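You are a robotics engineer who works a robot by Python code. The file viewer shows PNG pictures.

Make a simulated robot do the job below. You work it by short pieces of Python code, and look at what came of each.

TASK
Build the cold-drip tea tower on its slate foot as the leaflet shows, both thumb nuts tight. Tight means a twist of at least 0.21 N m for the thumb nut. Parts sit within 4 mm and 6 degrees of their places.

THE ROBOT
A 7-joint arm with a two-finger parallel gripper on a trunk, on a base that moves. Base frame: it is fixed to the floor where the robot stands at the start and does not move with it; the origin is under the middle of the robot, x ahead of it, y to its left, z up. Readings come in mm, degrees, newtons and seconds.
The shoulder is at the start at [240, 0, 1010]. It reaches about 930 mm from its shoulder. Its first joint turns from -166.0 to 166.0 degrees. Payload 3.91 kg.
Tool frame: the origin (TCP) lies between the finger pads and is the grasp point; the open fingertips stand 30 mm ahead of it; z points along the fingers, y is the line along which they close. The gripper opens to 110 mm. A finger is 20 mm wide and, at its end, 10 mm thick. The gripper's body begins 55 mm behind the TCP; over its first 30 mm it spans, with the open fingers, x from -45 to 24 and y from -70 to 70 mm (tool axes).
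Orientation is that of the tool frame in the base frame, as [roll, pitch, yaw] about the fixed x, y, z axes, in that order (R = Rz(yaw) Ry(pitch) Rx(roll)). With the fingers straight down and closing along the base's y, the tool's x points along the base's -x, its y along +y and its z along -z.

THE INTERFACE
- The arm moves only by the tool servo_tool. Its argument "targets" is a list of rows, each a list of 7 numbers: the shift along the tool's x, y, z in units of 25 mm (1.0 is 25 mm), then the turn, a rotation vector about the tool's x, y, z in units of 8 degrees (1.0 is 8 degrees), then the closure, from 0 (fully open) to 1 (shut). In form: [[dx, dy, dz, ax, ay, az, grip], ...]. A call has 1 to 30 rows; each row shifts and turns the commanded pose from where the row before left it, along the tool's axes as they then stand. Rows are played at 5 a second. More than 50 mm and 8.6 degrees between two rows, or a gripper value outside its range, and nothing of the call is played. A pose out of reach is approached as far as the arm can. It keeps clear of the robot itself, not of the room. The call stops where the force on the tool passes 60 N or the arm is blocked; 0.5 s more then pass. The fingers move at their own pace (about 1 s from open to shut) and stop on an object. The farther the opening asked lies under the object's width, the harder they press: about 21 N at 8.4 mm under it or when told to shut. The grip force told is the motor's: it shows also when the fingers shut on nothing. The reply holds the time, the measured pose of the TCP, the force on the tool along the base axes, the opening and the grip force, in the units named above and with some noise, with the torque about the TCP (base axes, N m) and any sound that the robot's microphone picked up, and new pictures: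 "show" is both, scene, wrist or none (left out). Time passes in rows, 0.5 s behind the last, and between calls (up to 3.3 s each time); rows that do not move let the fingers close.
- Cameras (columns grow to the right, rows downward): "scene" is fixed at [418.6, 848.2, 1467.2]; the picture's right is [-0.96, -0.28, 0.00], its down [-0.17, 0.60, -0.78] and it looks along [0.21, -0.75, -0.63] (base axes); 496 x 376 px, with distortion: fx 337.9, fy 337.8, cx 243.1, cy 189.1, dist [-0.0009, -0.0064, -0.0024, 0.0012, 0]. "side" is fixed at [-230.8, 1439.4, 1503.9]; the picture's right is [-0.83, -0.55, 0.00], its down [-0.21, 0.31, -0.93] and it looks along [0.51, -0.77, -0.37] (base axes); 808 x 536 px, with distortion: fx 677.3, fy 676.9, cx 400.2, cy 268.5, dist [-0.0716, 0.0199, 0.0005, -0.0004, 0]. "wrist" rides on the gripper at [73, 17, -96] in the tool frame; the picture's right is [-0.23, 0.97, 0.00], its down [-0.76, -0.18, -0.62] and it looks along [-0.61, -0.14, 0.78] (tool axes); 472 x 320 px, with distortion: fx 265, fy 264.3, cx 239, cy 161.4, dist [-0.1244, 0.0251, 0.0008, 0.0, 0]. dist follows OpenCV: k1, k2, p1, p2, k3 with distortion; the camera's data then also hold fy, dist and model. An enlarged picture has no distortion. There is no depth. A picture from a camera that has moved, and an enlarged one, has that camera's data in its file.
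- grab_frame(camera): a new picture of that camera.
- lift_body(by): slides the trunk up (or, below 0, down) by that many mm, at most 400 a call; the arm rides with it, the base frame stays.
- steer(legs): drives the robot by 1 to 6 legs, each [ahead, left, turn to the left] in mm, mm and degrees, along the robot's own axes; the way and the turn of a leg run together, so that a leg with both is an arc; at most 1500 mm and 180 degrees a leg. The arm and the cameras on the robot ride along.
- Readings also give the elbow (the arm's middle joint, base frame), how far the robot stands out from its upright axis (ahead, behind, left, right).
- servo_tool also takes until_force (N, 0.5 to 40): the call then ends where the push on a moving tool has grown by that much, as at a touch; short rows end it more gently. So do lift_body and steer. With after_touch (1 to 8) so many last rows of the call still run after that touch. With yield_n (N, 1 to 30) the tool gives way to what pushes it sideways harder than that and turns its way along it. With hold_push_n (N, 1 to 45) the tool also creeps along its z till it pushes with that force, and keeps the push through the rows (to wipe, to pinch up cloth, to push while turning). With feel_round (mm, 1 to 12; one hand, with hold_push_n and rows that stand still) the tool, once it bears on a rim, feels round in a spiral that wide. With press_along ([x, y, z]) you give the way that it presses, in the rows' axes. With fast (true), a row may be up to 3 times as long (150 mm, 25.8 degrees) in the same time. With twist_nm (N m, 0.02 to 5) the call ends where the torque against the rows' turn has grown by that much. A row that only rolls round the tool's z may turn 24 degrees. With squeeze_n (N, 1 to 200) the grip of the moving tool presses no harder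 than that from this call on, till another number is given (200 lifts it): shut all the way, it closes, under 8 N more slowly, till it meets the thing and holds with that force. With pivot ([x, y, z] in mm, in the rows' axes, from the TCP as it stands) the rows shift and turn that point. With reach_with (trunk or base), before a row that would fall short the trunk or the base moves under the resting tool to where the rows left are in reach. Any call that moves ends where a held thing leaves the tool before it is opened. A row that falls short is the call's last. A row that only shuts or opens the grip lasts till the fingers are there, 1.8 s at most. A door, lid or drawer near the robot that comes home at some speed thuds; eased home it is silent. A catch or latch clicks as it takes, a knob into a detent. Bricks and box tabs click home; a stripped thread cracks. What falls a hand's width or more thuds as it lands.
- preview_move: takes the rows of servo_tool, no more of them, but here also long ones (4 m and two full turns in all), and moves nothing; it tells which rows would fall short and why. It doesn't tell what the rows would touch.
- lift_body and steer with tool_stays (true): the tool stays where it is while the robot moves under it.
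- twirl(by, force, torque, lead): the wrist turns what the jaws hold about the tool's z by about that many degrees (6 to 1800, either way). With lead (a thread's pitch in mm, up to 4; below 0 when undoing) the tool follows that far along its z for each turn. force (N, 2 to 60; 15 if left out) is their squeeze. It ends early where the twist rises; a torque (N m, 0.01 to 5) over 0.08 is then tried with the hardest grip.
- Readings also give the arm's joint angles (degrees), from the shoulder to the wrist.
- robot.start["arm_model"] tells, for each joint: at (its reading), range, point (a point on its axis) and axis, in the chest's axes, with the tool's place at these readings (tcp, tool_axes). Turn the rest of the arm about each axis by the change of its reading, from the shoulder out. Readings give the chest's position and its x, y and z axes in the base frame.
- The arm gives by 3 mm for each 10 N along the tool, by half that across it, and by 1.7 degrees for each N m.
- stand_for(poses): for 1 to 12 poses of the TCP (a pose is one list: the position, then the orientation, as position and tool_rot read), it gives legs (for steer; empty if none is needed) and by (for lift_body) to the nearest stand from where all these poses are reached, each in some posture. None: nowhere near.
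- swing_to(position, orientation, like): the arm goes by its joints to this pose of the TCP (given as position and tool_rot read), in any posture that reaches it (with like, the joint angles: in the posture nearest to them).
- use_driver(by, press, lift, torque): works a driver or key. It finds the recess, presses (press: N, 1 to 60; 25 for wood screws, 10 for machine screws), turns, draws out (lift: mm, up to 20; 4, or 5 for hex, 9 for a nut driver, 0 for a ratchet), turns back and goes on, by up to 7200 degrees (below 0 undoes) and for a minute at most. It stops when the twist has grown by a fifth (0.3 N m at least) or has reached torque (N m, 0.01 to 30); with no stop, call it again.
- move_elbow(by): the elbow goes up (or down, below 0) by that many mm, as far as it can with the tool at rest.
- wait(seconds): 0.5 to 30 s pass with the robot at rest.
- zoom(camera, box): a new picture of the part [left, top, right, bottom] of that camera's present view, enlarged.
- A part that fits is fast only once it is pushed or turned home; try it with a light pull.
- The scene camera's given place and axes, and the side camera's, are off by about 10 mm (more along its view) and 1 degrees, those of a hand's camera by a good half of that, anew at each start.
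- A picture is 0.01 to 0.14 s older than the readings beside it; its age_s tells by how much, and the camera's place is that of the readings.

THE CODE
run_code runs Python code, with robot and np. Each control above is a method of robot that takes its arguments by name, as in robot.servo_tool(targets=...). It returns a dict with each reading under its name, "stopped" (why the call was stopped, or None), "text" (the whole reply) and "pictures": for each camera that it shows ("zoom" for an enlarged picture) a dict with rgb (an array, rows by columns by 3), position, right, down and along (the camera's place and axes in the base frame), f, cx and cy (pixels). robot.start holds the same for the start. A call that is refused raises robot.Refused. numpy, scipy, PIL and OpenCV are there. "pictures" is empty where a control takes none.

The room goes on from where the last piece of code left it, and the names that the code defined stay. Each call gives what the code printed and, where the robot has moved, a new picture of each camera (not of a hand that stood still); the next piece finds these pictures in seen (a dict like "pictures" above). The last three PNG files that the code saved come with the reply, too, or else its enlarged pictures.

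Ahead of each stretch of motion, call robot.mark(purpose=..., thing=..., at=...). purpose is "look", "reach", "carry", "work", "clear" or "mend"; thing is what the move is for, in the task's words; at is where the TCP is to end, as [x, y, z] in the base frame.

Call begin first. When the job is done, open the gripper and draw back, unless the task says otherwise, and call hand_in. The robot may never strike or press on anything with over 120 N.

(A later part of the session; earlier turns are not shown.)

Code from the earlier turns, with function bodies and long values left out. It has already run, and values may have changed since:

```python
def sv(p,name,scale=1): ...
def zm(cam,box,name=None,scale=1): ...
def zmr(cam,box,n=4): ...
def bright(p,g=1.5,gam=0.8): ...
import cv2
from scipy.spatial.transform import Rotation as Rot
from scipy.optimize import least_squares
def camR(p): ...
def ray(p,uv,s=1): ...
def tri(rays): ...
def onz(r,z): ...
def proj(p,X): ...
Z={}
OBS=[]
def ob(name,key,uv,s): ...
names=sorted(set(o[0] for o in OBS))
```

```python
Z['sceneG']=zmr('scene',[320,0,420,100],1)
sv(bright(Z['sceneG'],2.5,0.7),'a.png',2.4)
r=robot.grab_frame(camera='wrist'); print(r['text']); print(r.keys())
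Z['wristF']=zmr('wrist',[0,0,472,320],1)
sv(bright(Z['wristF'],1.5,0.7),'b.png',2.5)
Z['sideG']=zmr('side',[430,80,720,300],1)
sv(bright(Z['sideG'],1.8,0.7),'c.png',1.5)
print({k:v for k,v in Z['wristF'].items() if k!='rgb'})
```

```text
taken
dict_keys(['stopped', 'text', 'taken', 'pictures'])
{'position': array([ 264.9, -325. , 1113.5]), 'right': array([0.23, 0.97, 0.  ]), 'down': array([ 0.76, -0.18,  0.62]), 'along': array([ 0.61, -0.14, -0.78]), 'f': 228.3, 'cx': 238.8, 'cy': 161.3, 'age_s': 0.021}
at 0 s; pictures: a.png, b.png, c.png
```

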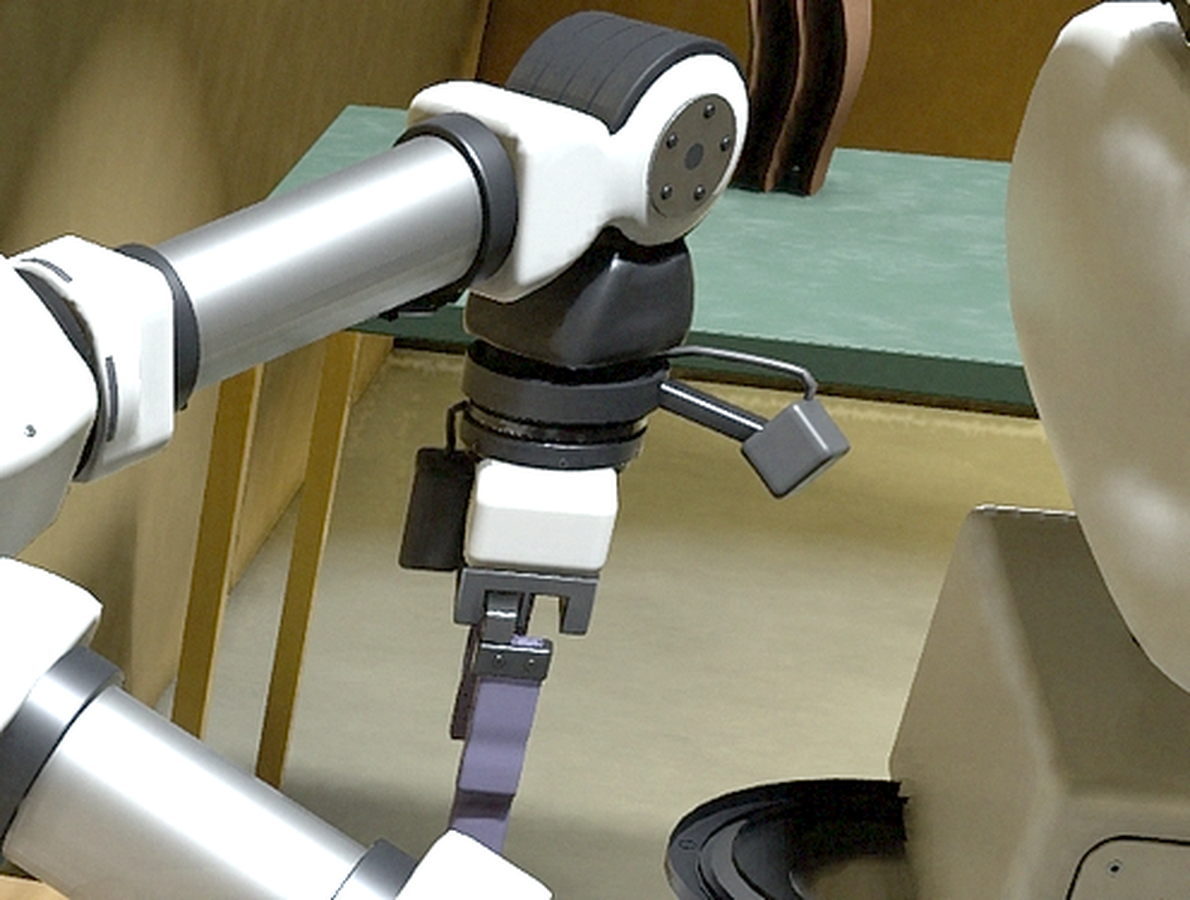

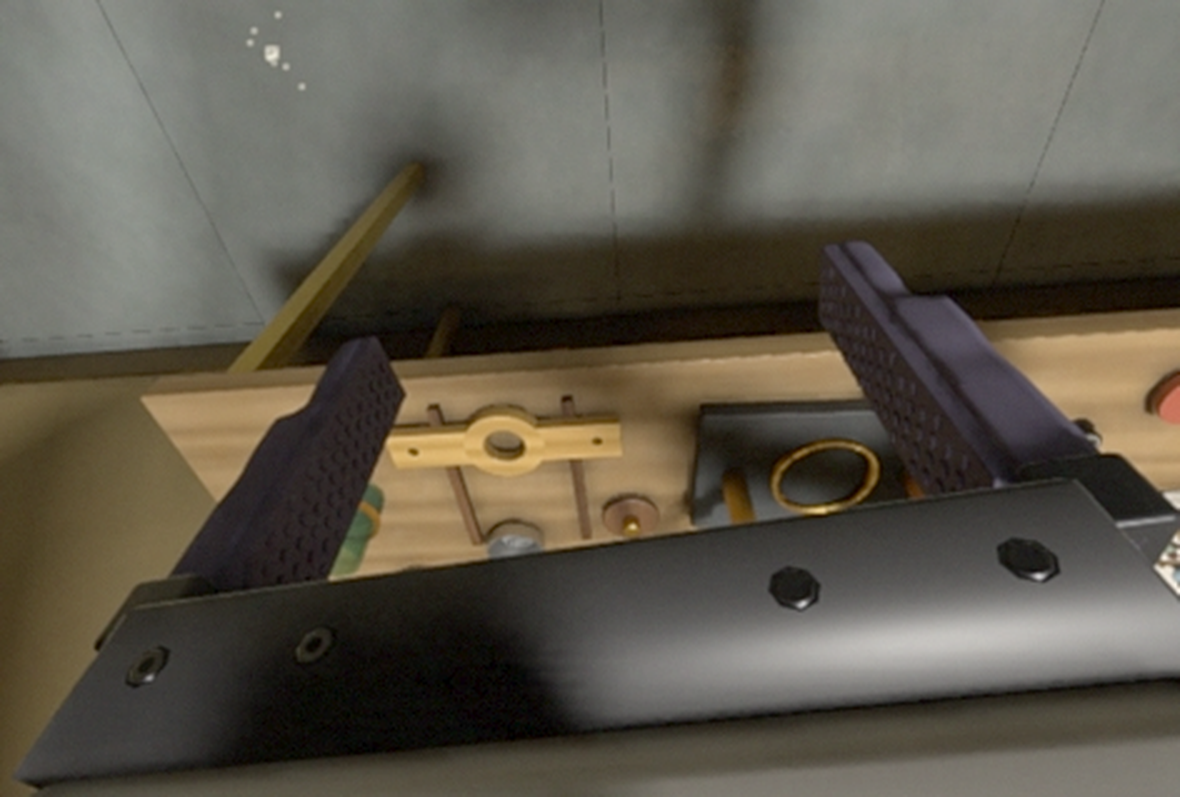

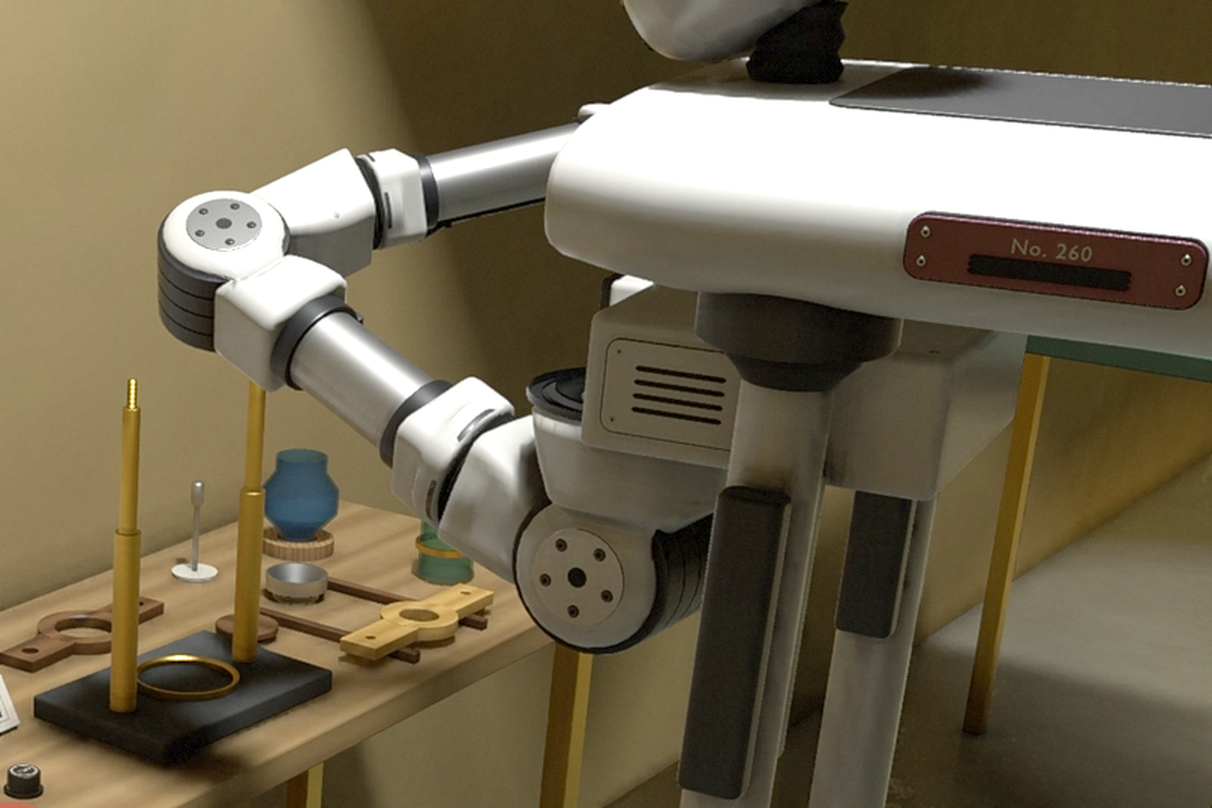

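```python
def rpy2R(r): return Rot.from_euler('xyz',r,degrees=True).as_matrix()
CAM={k:('side' if k.startswith('side') else 'scene' if k.startswith('scene') else 'wrist') for k in Z}
# nominal wrist camera in the tool frame
R0=rpy2R(robot.start['tool_rot']); p0=np.array(robot.start['position'])
w=robot.start['pictures']['wrist']
print((np.array(w['position'])-p0)@R0, camR(w)@R0)
np.set_printoptions(precision=4); print(camR(w), w['right'],w['down'],w['along'], w['dist']); np.set_printoptions(precision=2)
Z['wristL']=zmr('wrist',[90,110,190,190],1)
Z['wristR']=zmr('wrist',[310,70,410,170],1)
sv(bright(Z['wristL'],2.5,0.7),'a.png',2.5);sv(bright(Z['wristR'],2.5,0.7),'b.png',2.5)
tips=np.array([[10,55,30],[-10,55,30],[10,-55,30],[-10,-55,30.]])@R0.T+p0
print(proj(Z['wristL'],tips)*2.5,proj(Z['wristR'],tips)*2.5)
```

```text
[ 73.13  16.37 -96.7 ] [[-0.23  0.97 -0.  ]
 [-0.76 -0.18 -0.62]
 [-0.61 -0.14  0.78]]
[[ 0.2281  0.9736  0.0004]
 [ 0.7608 -0.1785  0.624 ]
 [ 0.6076 -0.142  -0.7815]] [0.2281 0.9737 0.0004] [ 0.7608 -0.1785  0.624 ] [ 0.6076 -0.142  -0.7815] [-0.1244  0.0251  0.0008  0.      0.    ]
[[2556.9  -209.44]
 [2552.51  117.87]
 [ 620.9   199.78]
 [ 764.4   464.12]] [[  416.22   165.93]
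 [  412.79   421.33]
 [-1094.48   485.26]
 [ -982.5    691.52]]
at 0 s; pictures: a.png, b.png
```

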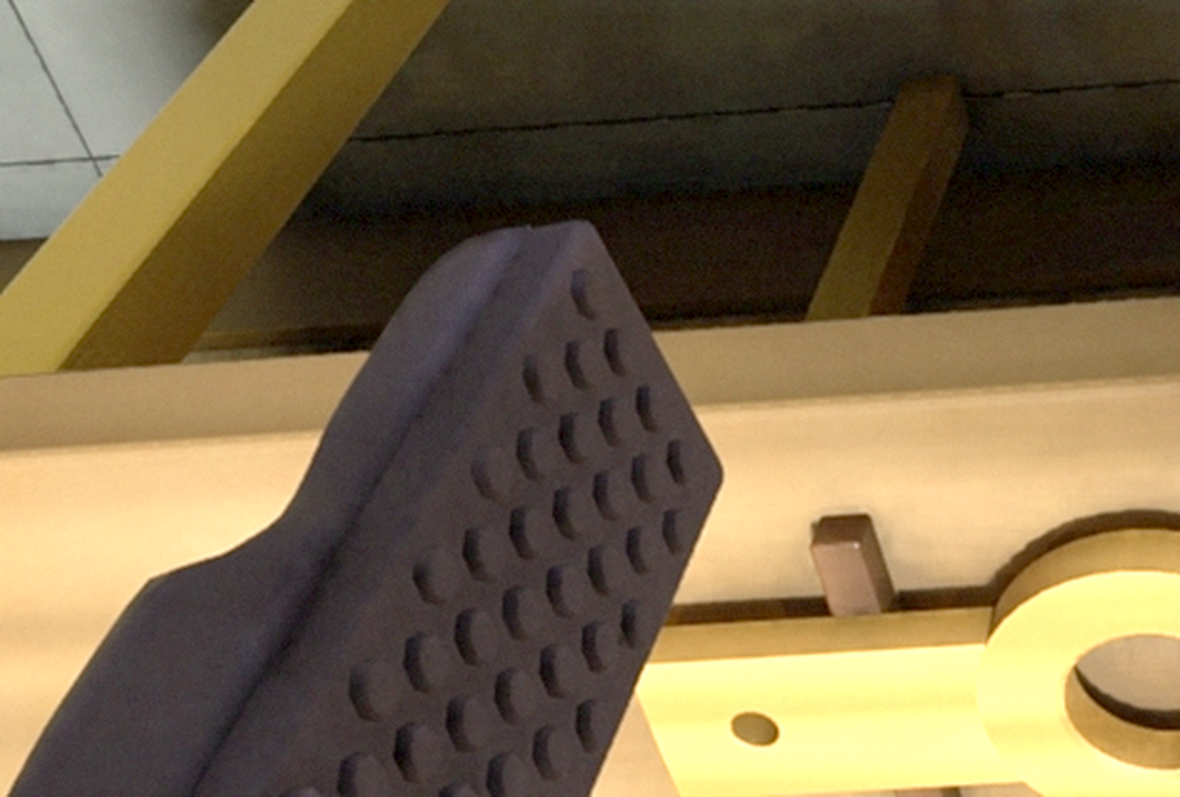

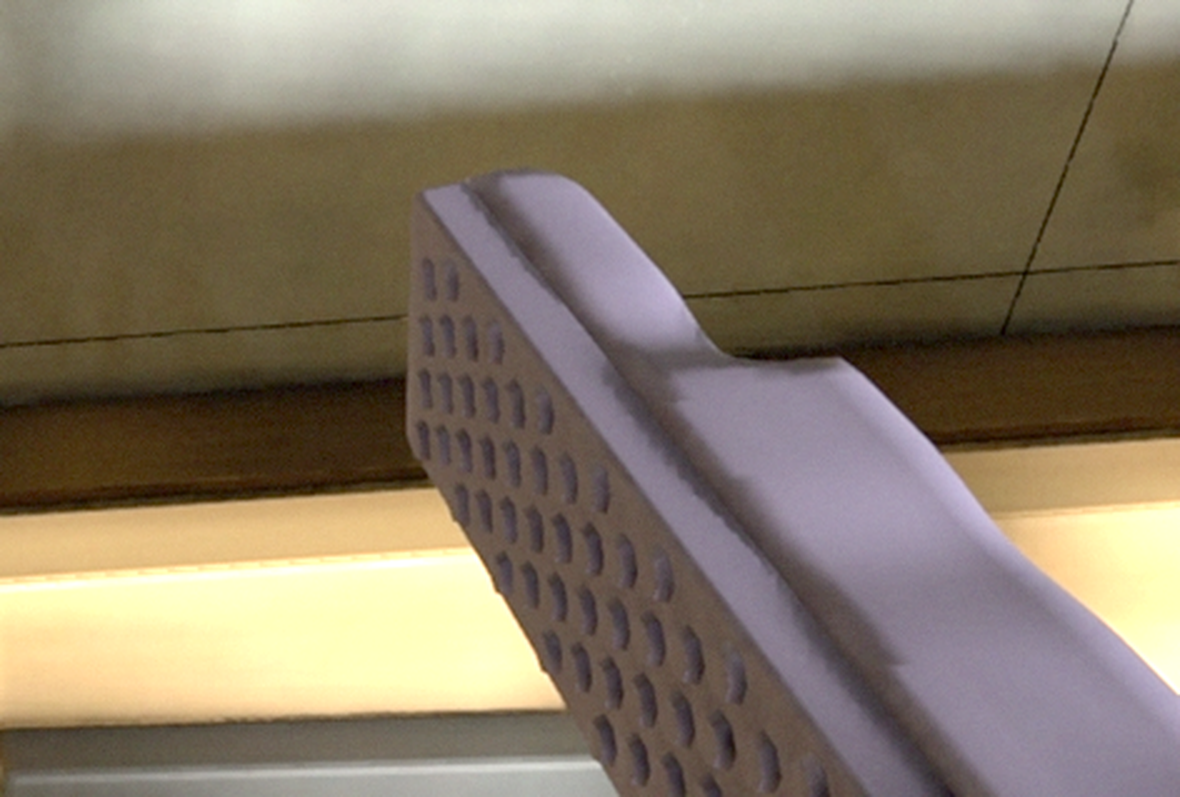

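```python
def camof(k): return 'side' if k.startswith('side') else 'scene' if k.startswith('scene') else 'wrist'
DEL={c:np.zeros(6) for c in ['scene','side','wrist']}
def corr(p,cam,d=None):
    d=DEL[cam] if d is None else d
    R=camR(p); q=dict(p)
    q['position']=np.array(p['position'])+R.T@d[:3]
    Rn=Rot.from_rotvec(np.radians(d[3:])).as_matrix()@R
    q['right'],q['down'],q['along']=Rn
    return q
def C(k): return corr(Z[k],camof(k))
KNOWN=[] # (X world, key, uv, sigma mm)
def kn(X,key,uv,s,sig=0.5): KNOWN.append((np.array(X,float),key,(np.array(uv,float)+0.5)/s-0.5,sig))
# tool pose consistent with the camera's place
Rc_t=camR(w)@R0; pc_t=np.array([73,16.7,-96.4])
def tool_of(p):
    R=camR(p).T@Rc_t; return np.array(p['position'])-R@pc_t,R
tp,tR=tool_of(w); print(tp)
tips=np.array([[10,55.3,30],[-10,55.3,30],[10,-55.3,30],[-10,-55.3,30.]])@tR.T+tp
kn(tips[0],'wristR',(415,184),2.5);kn(tips[1],'wristR',(406,445),2.5);kn(tips[2],'wristL',(588,215),2.5);kn(tips[3],'wristL',(726,474),2.5)
CONS=[]
PTS={}
SIG={}
def BA(verbose=True):
    global PTS
    names=sorted(n for n in set(o[0] for o in OBS) if len(set(np.round(Z[o[1]]['position']).tobytes() for o in OBS if o[0]==n))>1)
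    X0=[tri([ray(C(k),uv) for m,k,uv in OBS if m==n])[0] for n in names]
    cams=['scene','side','wrist']; idx={n:i for i,n in enumerate(names)}
    obs=[o for o in OBS if o[0] in idx]
    # camera-frame directions
    dirs=[camR(Z[k])@ray(Z[k],uv)[1] for n,k,uv in obs]
    kd=[camR(Z[k])@ray(Z[k],uv)[1] for X,k,uv,s in KNOWN]
    wk=sorted(set(tuple(Z[o[1]]['position']) for o in obs if camof(o[1])=='wrist'))
    wi={k:i for i,k in enumerate(wk)}
    Rs={k:camR(Z[k]) for k in set(o[1] for o in obs)|set(o[1] for o in KNOWN)}
    def res(x,split=False):
        D={c:x[6*i:6*i+6] for i,c in enumerate(cams)}
        W=x[18:18+6*len(wk)].reshape(-1,6)
        P=x[18+6*len(wk):].reshape(-1,3)
        cache={}
        def pose(k,usew=True):
            if (k,usew) not in cache:
                d=D[camof(k)]
                if camof(k)=='wrist' and usew: d=d+W[wi[tuple(Z[k]['position'])]]
                R=Rs[k]; cache[k,usew]=(np.array(Z[k]['position'])+R.T@d[:3],Rot.from_rotvec(np.radians(d[3:])).as_matrix()@R)
            return cache[k,usew]
        r=[];mm=[]
        for (n,k,uv),dc in zip(obs,dirs):
            o,R=pose(k); c=R@(P[idx[n]]-o); dist=np.linalg.norm(c)
            e=(c/c[2]-dc/dc[2])[:2]*c[2]*dc[2]
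            s=np.hypot(0.15,dist*(0.0012 if camof(k)=='wrist' else 0.0004 if camof(k)=='scene' else 0.00025))*SIG.get(n,1)
            r+=list(e/s); mm.append(e)
        km=[]
        for (X,k,uv,s),dc in zip(KNOWN,kd):
            o,R=pose(k,False); c=R@(X-o); e=(c/c[2]-dc/dc[2])[:2]*c[2]*dc[2]; r+=list(e/s); km.append(e)
        for c in cams:
            s=np.array([7,7,12,.7,.7,.7])*(0.5 if c=='wrist' else 1); r+=list(D[c]/s)
        r+=list((W/np.array([.4,.4,.4,.07,.07,.07])).ravel())
        Pd={n:P[i] for n,i in idx.items()}
        for f in CONS: r+=list(np.atleast_1d(f(Pd)))
        return (D,Pd,mm,km,W) if split else np.array(r)
    x0=np.r_[np.concatenate([DEL[c] for c in cams]),np.zeros(6*len(wk)),np.ravel(X0)]
    s=least_squares(res,x0,loss='soft_l1',f_scale=1.5)
    D,Pd,mm,km,W=res(s.x,True)
    cov=np.linalg.pinv(s.jac.T@s.jac); sd=np.sqrt(np.diag(cov))
    for c in cams: DEL[c]=D[c].copy()
    PTS=Pd
    if verbose:
        print('cost',s.cost,len(s.fun)-len(x0))
        for i,c in enumerate(cams): print(c,D[c],sd[6*i:6*i+6])
        for n in names:
            print(n,Pd[n].round(1),sd[18+6*len(wk):].reshape(-1,3)[idx[n]].round(1),[round(float(np.linalg.norm(e)),1) for o,e in zip(obs,mm) if o[0]==n])
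        print('known',[e.round(1).tolist() for e in km])
    return Pd
CONS=[lambda P:(P['topL']-P['shL'])[:2]/0.3, lambda P:(P['shL'][2]-P['shR'][2])/0.3, lambda P:(P['n1'][2]-P['n2'][2])/0.3,
      lambda P:np.array([P['fL'][2]-P['fR'][2],P['fL'][2]-P['fFar'][2]])/0.7, lambda P:np.array([P['tyA'][2]-P['tyB'][2],P['tyA'][2]-P['tyC'][2]])/0.3,
      lambda P:(P['lf1'][2]-P['lf2'][2])/1.0, lambda P:((P['shL']+P['shR'])/2-P['ring'])[:2]/0.5,
      lambda P:(np.linalg.norm(P['tyA']-P['tyB'])-np.linalg.norm(P['shL']-P['shR']))/0.5]
SIG.update(fL=2,fR=2,fFar=2,lf1=2,lf2=2,car=2,globe=2,filt=2,topL=2)
BA();
```

```text
[ 337.87 -341.83 1017.1 ]
cost 10.185708753461661 52
scene [ 2.53  2.96 -9.55  0.65 -0.27 -0.66] [4.28 4.58 7.11 0.17 0.19 0.25]
side [ 1.26  3.98  6.46 -0.15  0.21  0.25] [ 5.81  5.77 11.02  0.18  0.17  0.22]
wrist [ 0.77 -1.64  1.05  0.22 -0.1   0.21] [0.96 0.9  0.74 0.33 0.32 0.19]
call [675.9   4.6 757.1] [3.2 3.6 3.5] [0.1, 0.1]
car [736.6 326.8 839. ] [4.  5.2 3.9] [0.4, 0.3]
fFar [ 705.7 -333.9  759.9] [3.5 2.7 3.4] [0.7, 1.0, 0.6]
fL [ 745.1 -118.5  759.8] [3.5 3.1 3.4] [0.4, 0.2]
fR [ 570.9 -308.2  759.7] [2.7 2.2 3.3] [0.5, 0.8, 0.5]
filt [ 810.6 -506.5  833.1] [5.3 7.7 4.7] [0.1, 0.1]
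globe [ 766.2 -632.9  836. ] [5.3 8.7 4.8] [0.1, 0.1]
knob [ 692.9 -389.3  763.7] [3.4 2.5 3.5] [0.2, 0.3]
lf1 [807.1 441.9 744.5] [4.6 5.6 4.3] [0.4, 0.3]
lf2 [803.3 318.9 744.2] [4.4 5.3 4.3] [0.4, 0.2]
lyA [ 817.3 -226.4  751.2] [4.1 3.8 4. ] [0.0, 0.0]
n1 [702.4 430.4 754.5] [3.9 5.4 4. ] [0.1, 0.1]
n2 [699.8 533.  754.5] [4.1 5.7 4. ] [0.1, 0.1]
red [641.   80.6 755.9] [3.1 3.9 3.5] [0.1, 0.1]
ring [ 656.9 -213.4  767.9] [2.9 2.4 3.2] [0.8, 0.4]
shL [ 672.2 -136.7  908.6] [2.8 2.5 2.8] [0.3, 0.2]
shR [ 643.2 -289.7  908.5] [2.9 2.5 2.8] [0.4, 0.3]
topL [ 672.1 -136.7 1030.4] [2.8 2.6 2.7] [0.3, 0.3]
tyA [ 577.8 -397.   760.8] [2.9 2.2 3.5] [0.3, 0.3, 0.8]
tyB [ 555.9 -551.2  760.9] [3.1 3.  3.5] [0.1, 0.2, 0.1]
tyC [ 566.5 -473.5  760.7] [3.  2.5 3.5] [0.2, 0.2, 0.4]
valve [665.9 212.2 774.2] [3.3 4.4 3.6] [0.2, 0.2]
known [[-0.2, -0.1], [0.1, -0.4], [-0.2, 0.1], [0.3, 0.4]]
at 0 s; pictures: none, as the robot has not moved
```

```python
def rz(key,uv,s,c):
    o,d=ray(C(key),uv,s); c=np.array(c[:2])
    t=np.dot(c-o[:2],d[:2])/np.dot(d[:2],d[:2]); X=o+t*d
    return round(float(np.cross(d[:2]/np.linalg.norm(d[:2]),c-X[:2])),1),round(float(X[2]),1)
def gz(key,uv,s,z): return onz(ray(C(key),uv,s),z)
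P=PTS
print('carafe',[rz('sideD',uv,1.5,P['car']) for uv in [(733,98),(893,94),(737,165),(895,155),(699,240),(941,228),(709,380),(944,368)]])
print('nut1',[rz('sideD',uv,1.5,P['n1']) for uv in [(637,505),(739,500),(638,540),(740,535)]])
print('valve',[rz('sideC',uv,1.5,P['valve']) for uv in [(244,464),(467,460),(246,555),(468,550),(273,615),(443,612),(268,470),(443,468)]])
print('red',[rz('sideC',uv,1.5,P['red']) for uv in [(689,347),(948,347),(689,390),(947,388),(770,347),(868,347),(784,357),(853,357)]])
print('globe',[rz('sideB',uv,1.5,P['globe']) for uv in [(318,130),(461,130),(316,170),(460,175),(493,225),(491,290),(427,350),(328,350),(480,368),(479,400)]])
print('filter',[rz('sideB',uv,1.5,P['filt']) for uv in [(81,205),(117,205),(79,262),(115,262),(86,300),(103,300),(25,452),(154,452),(25,462),(154,462)]])
print('postL',[rz('sideA',uv,1.5,P['shL']) for uv in [(626,47),(711,47),(641,20),(698,20),(612,600),(695,600)]])
print('postL top',[rz('sideE',uv,1,P['shL']) for uv in [(260,60),(271,60),(254,82),(275,82),(265,48)]])
print('ring',[rz('sideA',uv,1.5,P['ring']) for uv in [(1026,505),(1008,507),(1025,522)]])
print('tyC',[rz('sideB',uv,1.5,P['tyC']) for uv in [(608,570),(826,578),(660,575),(773,577),(824,610)]])
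for z in [740,751,760]:
    print(z,'funnel',gz('sideB',(375,459),1.5,z+20),gz('sideB',(373,520),1.5,z),'green',gz('sideB',(790,462),1.5,z),gz('sceneA',(777,300),2.4,z))
print('foot',[gz('sceneA',uv,2.4,760).round(0) for uv in [(291,738),(749,577),(495,514),(578,806)]])
print('ly',[gz('sceneA',uv,2.4,751).round(0) for uv in [(216,608),(338,460),(279,531),(319,438),(383,448),(238,637),(175,618)]])
print('ty',[gz('sceneA',uv,2.4,761).round(0) for uv in [(721,501),(788,511),(894,343),(834,334)]])
print('table edge',[gz('sceneA',uv,2.4,740).round(0) for uv in [(1040,243),(690,840),(580,168),(460,160),(120,495)]])
print('sticks',[gz('sceneA',uv,2.4,748).round(0) for uv in [(520,431),(841,497),(630,349),(903,400)]])
r=robot.start['pictures']
print('leaflet',[tri([ray(corr(r['side'],'side'),a),ray(corr(r['scene'],'scene'),b)]) for a,b in [((261,211),(93,161)),((378,181),(182,94)),((415,277),(227,166)),((224,225),(61,190))]])
```

```text
carafe [(-24.8, 839.8), (24.2, 838.5), (-24.6, 817.0), (24.1, 817.7), (-37.5, 792.2), (37.6, 792.0), (-36.8, 743.3), (37.0, 743.0)]
nut1 [(-15.0, 754.8), (14.9, 754.0), (-15.3, 743.1), (14.7, 742.3)]
valve [(-22.1, 774.4), (22.3, 774.6), (-22.0, 754.3), (22.4, 754.6), (-16.8, 740.8), (17.3, 740.8), (-17.3, 773.0), (17.5, 772.8)]
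red [(-27.2, 755.8), (27.3, 756.4), (-27.2, 745.8), (27.2, 746.9), (-10.2, 755.8), (10.5, 756.0), (-7.2, 753.5), (7.3, 753.7)]
globe [(-24.3, 834.7), (24.7, 836.9), (-24.3, 820.3), (25.3, 820.8), (37.7, 803.4), (38.4, 779.8), (17.5, 756.6), (-16.8, 754.9), (36.2, 751.1), (36.6, 739.3)]
filter [(-6.0, 832.6), (6.0, 833.0), (-6.0, 812.6), (6.1, 813.0), (-3.1, 799.3), (2.6, 799.5), (-21.8, 744.5), (21.9, 746.1), (-21.7, 740.9), (22.1, 742.5)]
postL [(-10.4, 908.0), (10.2, 908.6), (-6.9, 915.0), (6.9, 915.3), (-10.2, 762.9), (10.5, 763.5)]
postL top [(-3.1, 1023.2), (4.2, 1023.3), (-6.6, 1008.0), (7.3, 1008.3), (0.0, 1031.4)]
ring [(43.1, 769.4), (38.5, 768.5), (43.0, 764.7)]
tyC [(-34.0, 760.1), (34.1, 762.4), (-17.6, 759.4), (17.6, 761.4), (34.3, 751.6)]
740 funnel [ 708.05 -515.74  760.  ] [ 705.77 -512.08  740.  ] green [ 614.85 -645.84  740.  ] [ 613.12 -648.35  740.  ]
751 funnel [ 694.08 -486.65  771.  ] [ 692.2  -483.82  751.  ] green [ 602.59 -615.63  751.  ] [ 610.12 -625.7   751.  ]
760 funnel [ 682.64 -462.86  780.  ] [ 681.09 -460.7   760.  ] green [ 592.57 -590.92  760.  ] [ 607.66 -607.17  760.  ]
foot [array([ 745., -118.,  760.]), array([ 570., -307.,  760.]), array([ 705., -333.,  760.]), array([ 609., -101.,  760.])]
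ly [array([ 817., -227.,  751.]), array([ 802., -382.,  751.]), array([ 810., -304.,  751.]), array([ 818., -402.,  751.]), array([ 782., -400.,  751.]), array([ 799., -205.,  751.]), array([ 834., -213.,  751.])]
ty [array([ 597., -374.,  761.]), array([ 562., -372.,  761.]), array([ 536., -569.,  761.]), array([ 570., -571.,  761.])]
table edge [array([ 472., -765.,  740.]), array([ 561., -116.,  740.]), array([ 766., -802.,  740.]), array([ 844., -795.,  740.]), array([ 908., -336.,  740.])]
sticks [array([ 718., -442.,  748.]), array([ 541., -416.,  748.]), array([ 681., -550.,  748.]), array([ 524., -529.,  748.])]
leaflet [(array([ 931.52,  316.27, 1015.77]), [2.2, 2.2]), (array([ 894.62, -120.51, 1000.98]), [2.8, 2.8]), (array([743.61, -96.98, 746.17]), [2.7, 2.7]), (array([ 945.5 ,  421.07, 1006.34]), [0.1, 0.1])]
at 0 s; pictures: none, as the robot has not moved
```

```python
AM=robot.start['arm_model']
def FK(q,chest):
    pts=[np.array(p,float) for p in AM['point']]+[np.array(AM['tcp'],float)]
    ax=[np.array(a,float)/np.linalg.norm(a) for a in AM['axis']]
    Rt=np.array(AM['tool_axes'],float).T
    for i in range(7):
        R=Rot.from_rotvec(ax[i]*np.radians(q[i]-AM['at'][i])).as_matrix()
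        for j in range(i+1,8): pts[j]=pts[i]+R@(pts[j]-pts[i])
        for j in range(i+1,7): ax[j]=R@ax[j]
        Rt=R@Rt
    return np.array(pts)+np.array(chest),Rt,ax
poses=[[700,533,772,180,0,180],[737,327,850,180,0,180],[766,-633,850,180,0,200],[613,-647,830,180,0,200],[810,-304,772,180,0,234],[657,-213,868,180,0,229],[657,-213,1190,180,0,229],[810,-506,840,180,0,200],[566,-473,780,180,0,229],[766,-633,950,180,0,200]]
r=robot.stand_for(poses=poses); print(r)
r=robot.preview_move(targets=[[-10,20,0,0,0,0,0]]); print(r)
```

```text
{'stopped': None, 'text': 'legs: [[225.0, 75.0, 0.0], [0.0, 0.0, -30.0]]\nby: 100.0', 'legs': [[225.0, 75.0, 0.0], [0.0, 0.0, -30.0]], 'by': 100.0, 'pictures': {}}
{'stopped': None, 'text': 'every row is in reach', 'every row is in reach': '', 'pictures': {}}
at 0 s; pictures: scene, wrist, side
```

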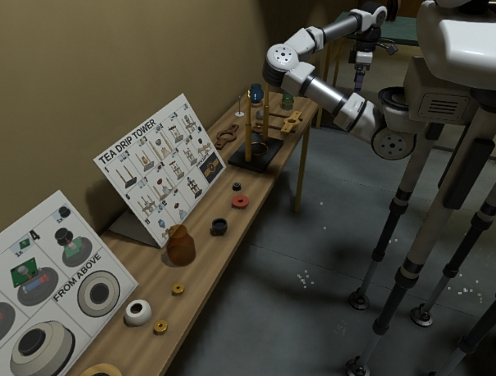

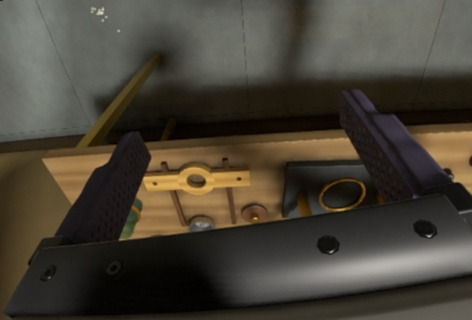

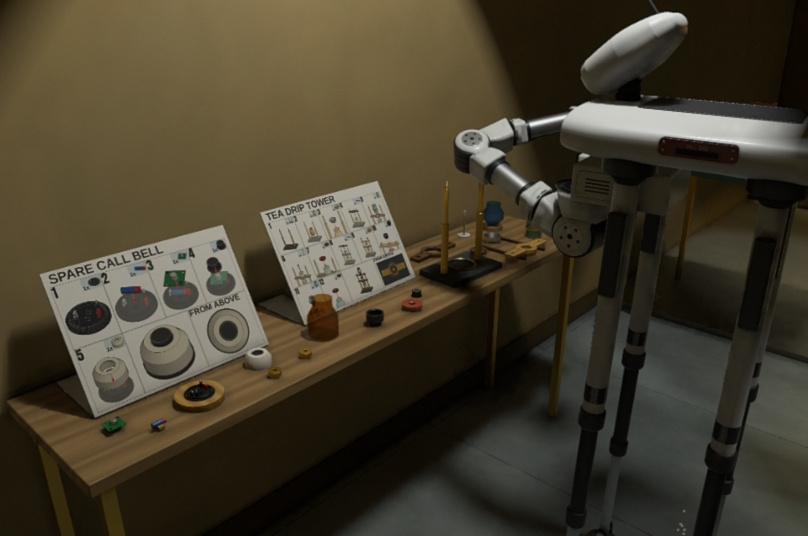

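```python
r=robot.start['pictures']
sc=corr(r['scene'],'scene'); sd_=corr(r['side'],'side')
print('feet',[onz(ray(sc,uv),0).round() for uv in [(359,300),(421,318),(360,372)]])
print('tableleg',onz(ray(sc,(296,211)),0).round(),onz(ray(sd_,(553,415)),0).round(),onz(ray(sd_,(490,386)),0).round())
print('table',[onz(ray(sd_,uv),740).round() for uv in [(92,486),(8,401),(400,335)]])
print('wall',[onz(ray(sd_,uv),0).round() for uv in [(300,500),(450,420)]])
lo=np.array(AM['range'])[:,0];hi=np.array(AM['range'])[:,1]
def down(yaw): return rpy2R([180,0,yaw])
def IK(p,R,chest,q0,wq=0.002):
    def f(q):
        P,Rt,_=FK(q,chest)
        return np.r_[P[-1]-p,200*Rot.from_matrix(Rt@R.T).as_rotvec(),wq*(q-q0)]
    s=least_squares(f,np.clip(q0,lo+.1,hi-.1),bounds=(lo,hi)); return s.x,np.linalg.norm(s.fun[:6])
chest=np.array([140+175,-50,1150.])
q=np.array(AM['at'])
for p in [[513,-391,1157,180],[600,0,1100,200],[737,327,850,229],[657,-213,1180,229],[657,-213,868,229],[706,-512,780,229],[810,-304,772,234],[613,-647,830,229],[810,-506,840,229],[641,80,772,229],[566,-473,780,229],[657,-213,1040,229],[700,533,772,180],[766,-633,850,229],[657,-213,1190,229]]:
    q,e=IK(np.array(p[:3]),down(p[3]),chest,q); print(p,q.round(),round(e,1),FK(q,chest)[0][3].round())
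```

```text
feet [array([ 122., -182.,    0.]), array([-157., -159.,    0.]), array([114., 163.,   0.])]
tableleg [ 513. -733.    0.] [ 509. -734.    0.] [ 810. -789.    0.]
table [array([703., 975., 740.]), array([1081.,  923.,  740.]), array([583., 223., 740.])]
wall [array([1000.,  177.,    0.]), array([ 825., -483.,    0.])]
[513, -391, 1157, 180] [  8. 108.  64. 122.  61. 101.  44.] 0.0 [ 745. -126. 1277.]
[600, 0, 1100, 200] [-81.  86.  49. 147.  52. 115.  86.] 20.2 [ 501.  301. 1145.]
[737, 327, 850, 229] [-102.   77.   94.  103.  103.   89.  130.] 0.0 [ 377.  300. 1069.]
[657, -213, 1180, 229] [-49. 124.  59. 129.  45.  89.  42.] 0.0 [ 628.  147. 1366.]
[657, -213, 868, 229] [-34.  97. 108. 142. 100.  74.  23.] 0.0 [ 730.  124. 1181.]
[706, -512, 780, 229] [ 14.  82. 106.  87.  97.  74.  28.] 0.0 [ 751. -169. 1091.]
[810, -304, 772, 234] [-17.  87. 113. 104.  99.  68.  37.] 0.0 [ 767.   27. 1117.]
[613, -647, 830, 229] [ 38.  86. 102.  67.  89.  77.  25.] 0.0 [ 674. -300. 1116.]
[810, -506, 840, 229] [ 12.  88. 104.  76.  88.  76.  43.] 0.0 [ 760. -158. 1130.]
[641, 80, 772, 229] [-71. 114. 144. 140. 119.  38.  60.] 0.0 [ 545.  264. 1273.]
[566, -473, 780, 229] [ 20.  93. 117. 108.  96.  63.   1.] 0.0 [ 742. -204. 1151.]
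[657, -213, 1040, 229] [-39. 100.  74. 141.  71.  92.  27.] 0.0 [ 711.  144. 1223.]
[700, 533, 772, 180] [-86. 104. 142.  82.  90.  37. 172.] 81.1 [ 460.  304. 1209.]
[766, -633, 850, 229] [ 39.  95. 124.  48.  62.  70.  51.] 0.0 [ 676. -300. 1164.]
[657, -213, 1190, 229] [-37. 109.  54. 128.  52. 104.  29.] 0.0 [ 699.  129. 1285.]
at 0 s; pictures: none, as the robot has not moved
```

```python
LOG=[]
def st(r,short=False):
    global last
    last=r; LOG.append({k:v for k,v in r.items() if k!='pictures'})
    if short: print(r['position'],r['tool_rot'],'F',r['ft_force'],'T',r['wrist_torque'],'w',r['gripper_width'],r['grasp_force'],'stopped:',r['stopped'])
    else: print(r['text'])
    return r
robot.mark(purpose='reach',thing='carafe',at=[737,327,850])
st(robot.lift_body(by=130))
st(robot.steer(legs=[[175,-60,0]]));
```

```text
time_s: 2.1
position: [338.3, -343.1, 1145.5]
tool_rot: [180.0, 0.0, 179.9]
ft_force: [0.1, 0.6, 0.4]
wrist_torque: [-0.01, -0.01, -0.02]
gripper_width: 109.9
grasp_force: 0.0
joint angles: [7.6, 108.3, 64.5, 121.4, 60.7, 100.7, 44.0]
elbow: [568.8, -75.2, 1268.3]
trunk travel left (down, up): [-655.0, 27.0]
robot x, y, heading: [-0.1, -4.4, -0.0]
stands out: [645.0, 340.0, 340.0, 412.0]
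chest position: [139.8, 0.1, 1139.7]
chest axes: [[1.0, 0.0, -0.0002], [0.0, 1.0, 0.0], [0.0002, 0.0, 1.0]]
time_s: 4.0
position: [512.9, -402.5, 1145.3]
tool_rot: [180.0, 0.0, 179.8]
ft_force: [-0.2, -0.7, -0.6]
wrist_torque: [-0.03, 0.04, -0.03]
gripper_width: 109.9
grasp_force: 0.0
joint angles: [7.7, 108.3, 64.4, 121.4, 60.6, 100.8, 44.0]
elbow: [742.5, -137.2, 1268.8]
trunk travel left (down, up): [-654.0, 28.0]
robot x, y, heading: [176.8, -60.3, -0.2]
stands out: [645.0, 340.0, 340.0, 412.0]
chest position: [314.1, -60.8, 1139.4]
chest axes: [[1.0, -0.0015, -0.0007], [0.0015, 1.0, 0.0002], [0.0007, -0.0002, 1.0]]
at 4 s; pictures: scene, wrist, side
```

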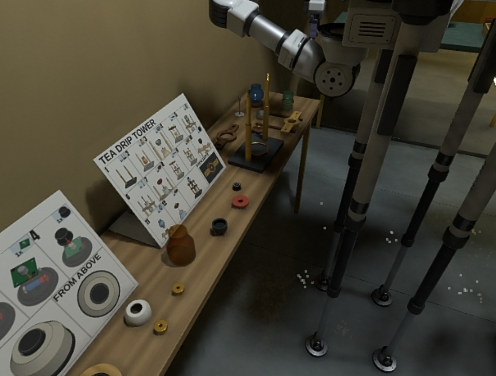

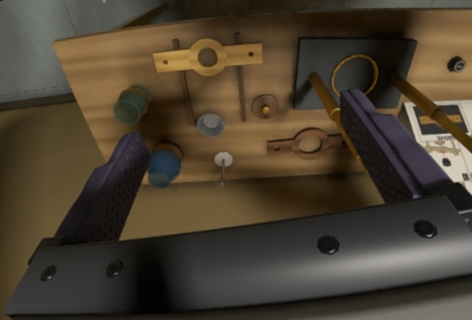

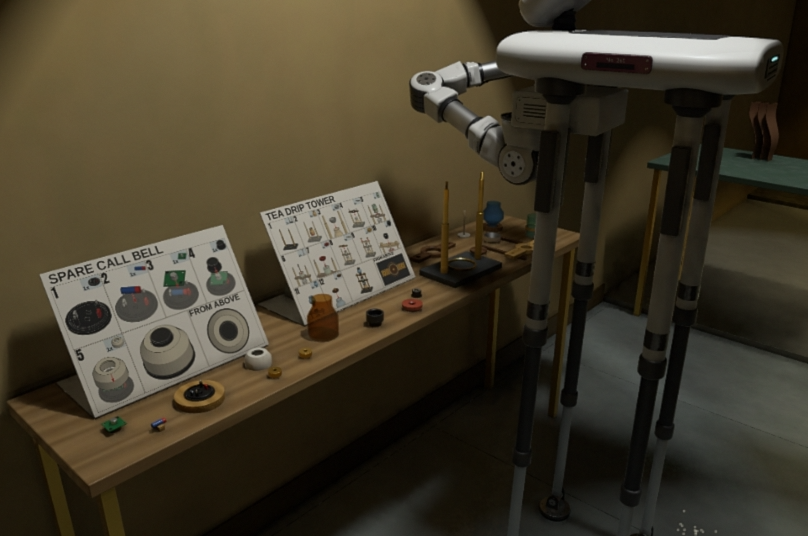

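```python
Z['w1a']=zmr('wrist',[105,35,295,195],1)
Z['w1b']=zmr('wrist',[255,30,472,170],1)
sv(bright(Z['w1a'],1.6),'a.png',2.5);sv(bright(Z['w1b'],1.6),'b.png',2.5)
Z['sideH']=zmr('side',[420,160,540,240],1)
sv(bright(Z['sideH'],2),'c.png',1.5)
print(Z['w1a']['position'],Z['w1b']['position'],seen['wrist']['position'],tool_of(Z['w1a'])[0])
```

```text
[ 438.7 -384.7 1242. ] [ 438.7 -384.7 1242. ] [ 438.7 -384.7 1242. ] [ 511.25 -401.65 1145.3 ]
at 4 s; pictures: a.png, b.png, c.png
```

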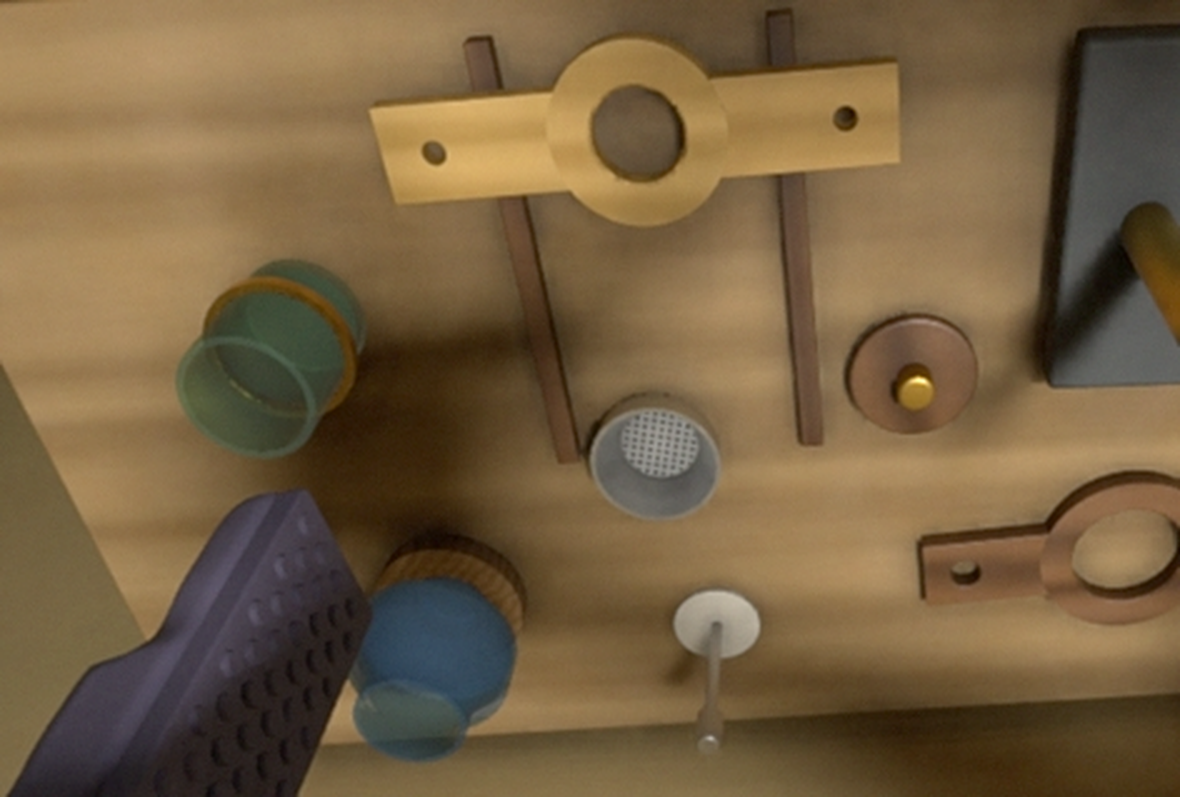

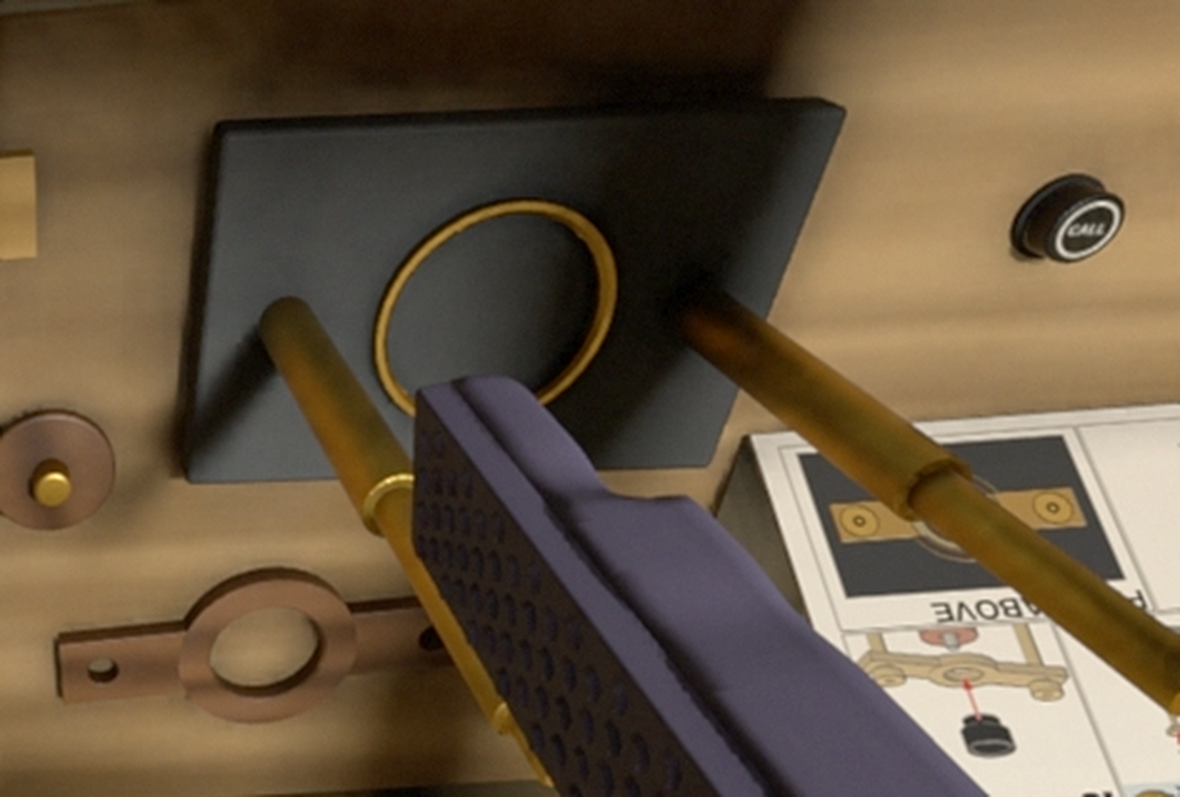

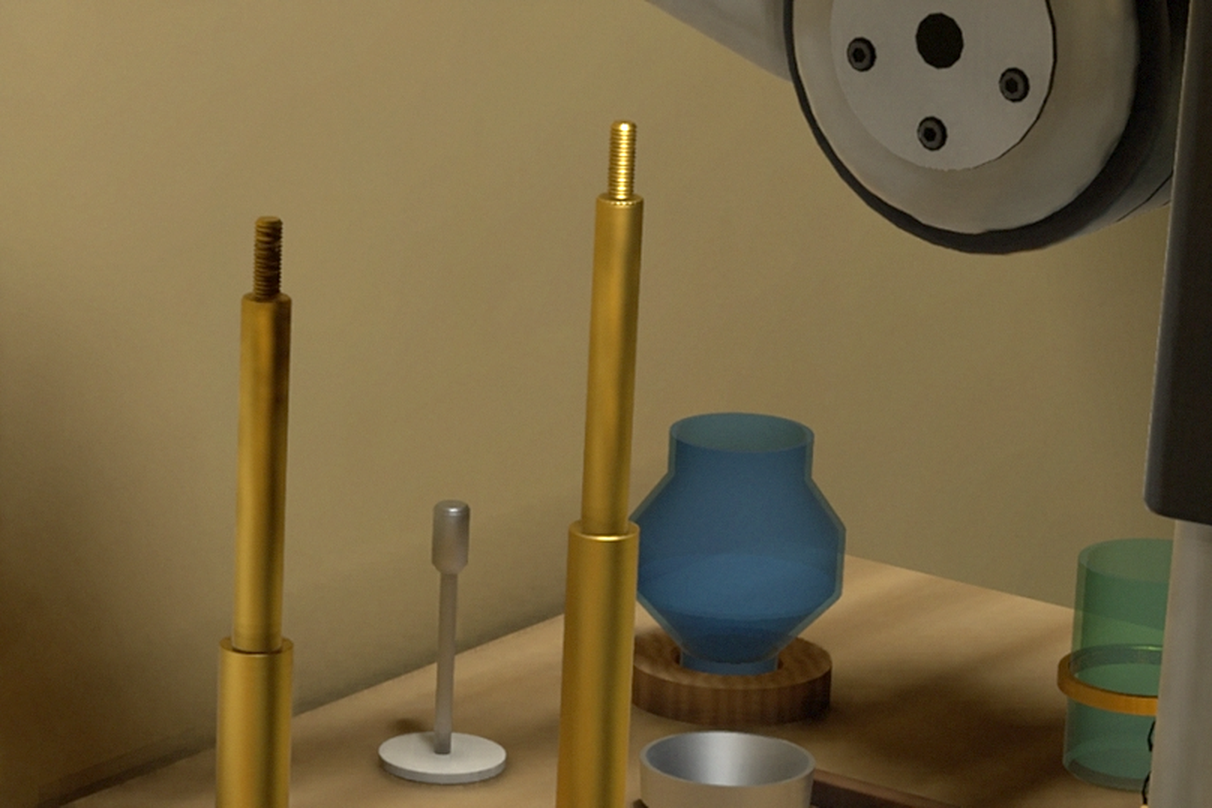

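```python
for n,uv in dict(tyA=(845,118),tyB=(433,153),tyC=(637,132),knob=(915,392),fun=(655,464),filt=(708,744),globe=(410,720),lyB=(965,573),green=(247,397),lyC=(1126,550),fR=(1080,38),fFar=(1050,386)).items(): ob(n,'w1a',uv,2.5)
for n,uv in dict(call=(1088,229),ring=(496,313),lyC=(265,649),lyB=(102,670),shL=(940,490),fL=(708,466)).items(): ob(n,'w1b',uv,2.5)
ob('topL','sideH',(269,220),1.5);ob('topR','sideH',(624,124),1.5)
ob('lyC','sceneA',(279,531),2.4)
Z['sceneD']=zmr('scene',[225,60,315,135],1)
sv(bright(Z['sceneD'],2),'a.png',2.4)
SIG.update(green=2,topR=2,fun=1.5)
CONS+= [lambda P:np.array([P['lyA'][2]-P['lyB'][2],P['lyA'][2]-P['lyC'][2]])/0.3,lambda P:((P['lyA']+P['lyB'])/2-P['lyC'])[:2]/0.5,lambda P:(np.linalg.norm(P['lyA']-P['lyB'])-np.linalg.norm(P['shL']-P['shR']))/0.5]
BA();
```

```text
cost 21.093262695719353 90
scene [ 1.06  0.01 -7.22  0.68 -0.31 -0.65] [3.56 3.47 5.59 0.15 0.16 0.2 ]
side [-0.26 -0.53 11.85 -0.09  0.18  0.29] [5.1  5.04 8.79 0.16 0.15 0.18]
wrist [ 0.24 -2.69  0.92  0.63 -0.3   0.32] [0.86 0.75 0.73 0.27 0.28 0.14]
call [676.9   4.1 759.6] [2.2 3.  2.2] [0.1, 0.2, 0.5]
car [737.4 325.5 841.5] [3.2 4.3 3.1] [0.4, 0.3]
fFar [ 706.2 -332.3  762.7] [2.3 2.2 2.2] [0.5, 1.1, 1.0, 0.5]
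fL [ 746.1 -119.1  762.3] [2.4 2.7 2.2] [0.1, 0.6, 1.0]
fR [ 571.7 -307.7  762.2] [1.9 1.9 2.1] [0.9, 0.6, 0.3, 0.9]
filt [ 811.6 -507.   834.6] [2.8 2.7 2.5] [0.3, 0.3, 0.1]
fun [ 704.5 -505.9  765.6] [2.4 2.5 2.6] [0.1, 0.1]
globe [ 766.  -630.5  838.2] [2.8 3.4 2.7] [0.3, 0.3, 0.8]
knob [ 693.8 -387.9  766.7] [2.2 2.  2.3] [0.2, 0.4, 0.5]
lf1 [807.8 440.1 747. ] [3.7 4.5 3.3] [0.4, 0.3]
lf2 [803.9 317.4 746.8] [3.5 4.4 3.3] [0.4, 0.2]
lyA [ 817.5 -226.1  753.5] [2.5 2.4 2.4] [0.1, 0.1]
lyB [ 802.2 -380.4  753.6] [2.5 2.4 2.4] [0.2, 0.7, 0.3]
lyC [ 809.5 -303.3  753.4] [2.5 2.4 2.4] [2.1, 1.5, 0.6]
n1 [703.3 428.8 757.3] [3.1 4.2 3. ] [0.1, 0.1]
n2 [700.7 531.  757.3] [3.3 4.4 3. ] [0.1, 0.1]
red [641.9  80.2 758.7] [2.3 3.4 2.5] [0.1, 0.1]
ring [ 657.  -212.1  770.8] [2.  2.1 2.1] [0.7, 0.3, 0.5]
shL [ 672.7 -135.5  911.4] [1.8 2.1 1.7] [0.1, 0.2, 0.6]
shR [ 643.7 -287.9  911.2] [1.8 2.2 1.7] [0.5, 0.4]
topL [ 672.7 -135.5 1032.7] [1.8 2.2 1.7] [0.1, 0.3, 0.2]
tyA [ 578.8 -395.6  763.7] [1.8 1.7 2.1] [0.4, 0.3, 0.6, 0.3]
tyB [ 556.9 -549.1  763.7] [1.9 2.  2.1] [0.3, 0.2, 0.2, 0.5]
tyC [ 567.2 -471.8  763.6] [1.9 1.8 2.1] [0.3, 0.4, 0.3, 0.4]
valve [666.8 211.3 776.9] [2.6 3.6 2.6] [0.2, 0.2]
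known [[-0.1, 0.1], [0.1, -0.3], [-0.2, -0.1], [0.3, 0.2]]
at 4 s; pictures: a.png
```

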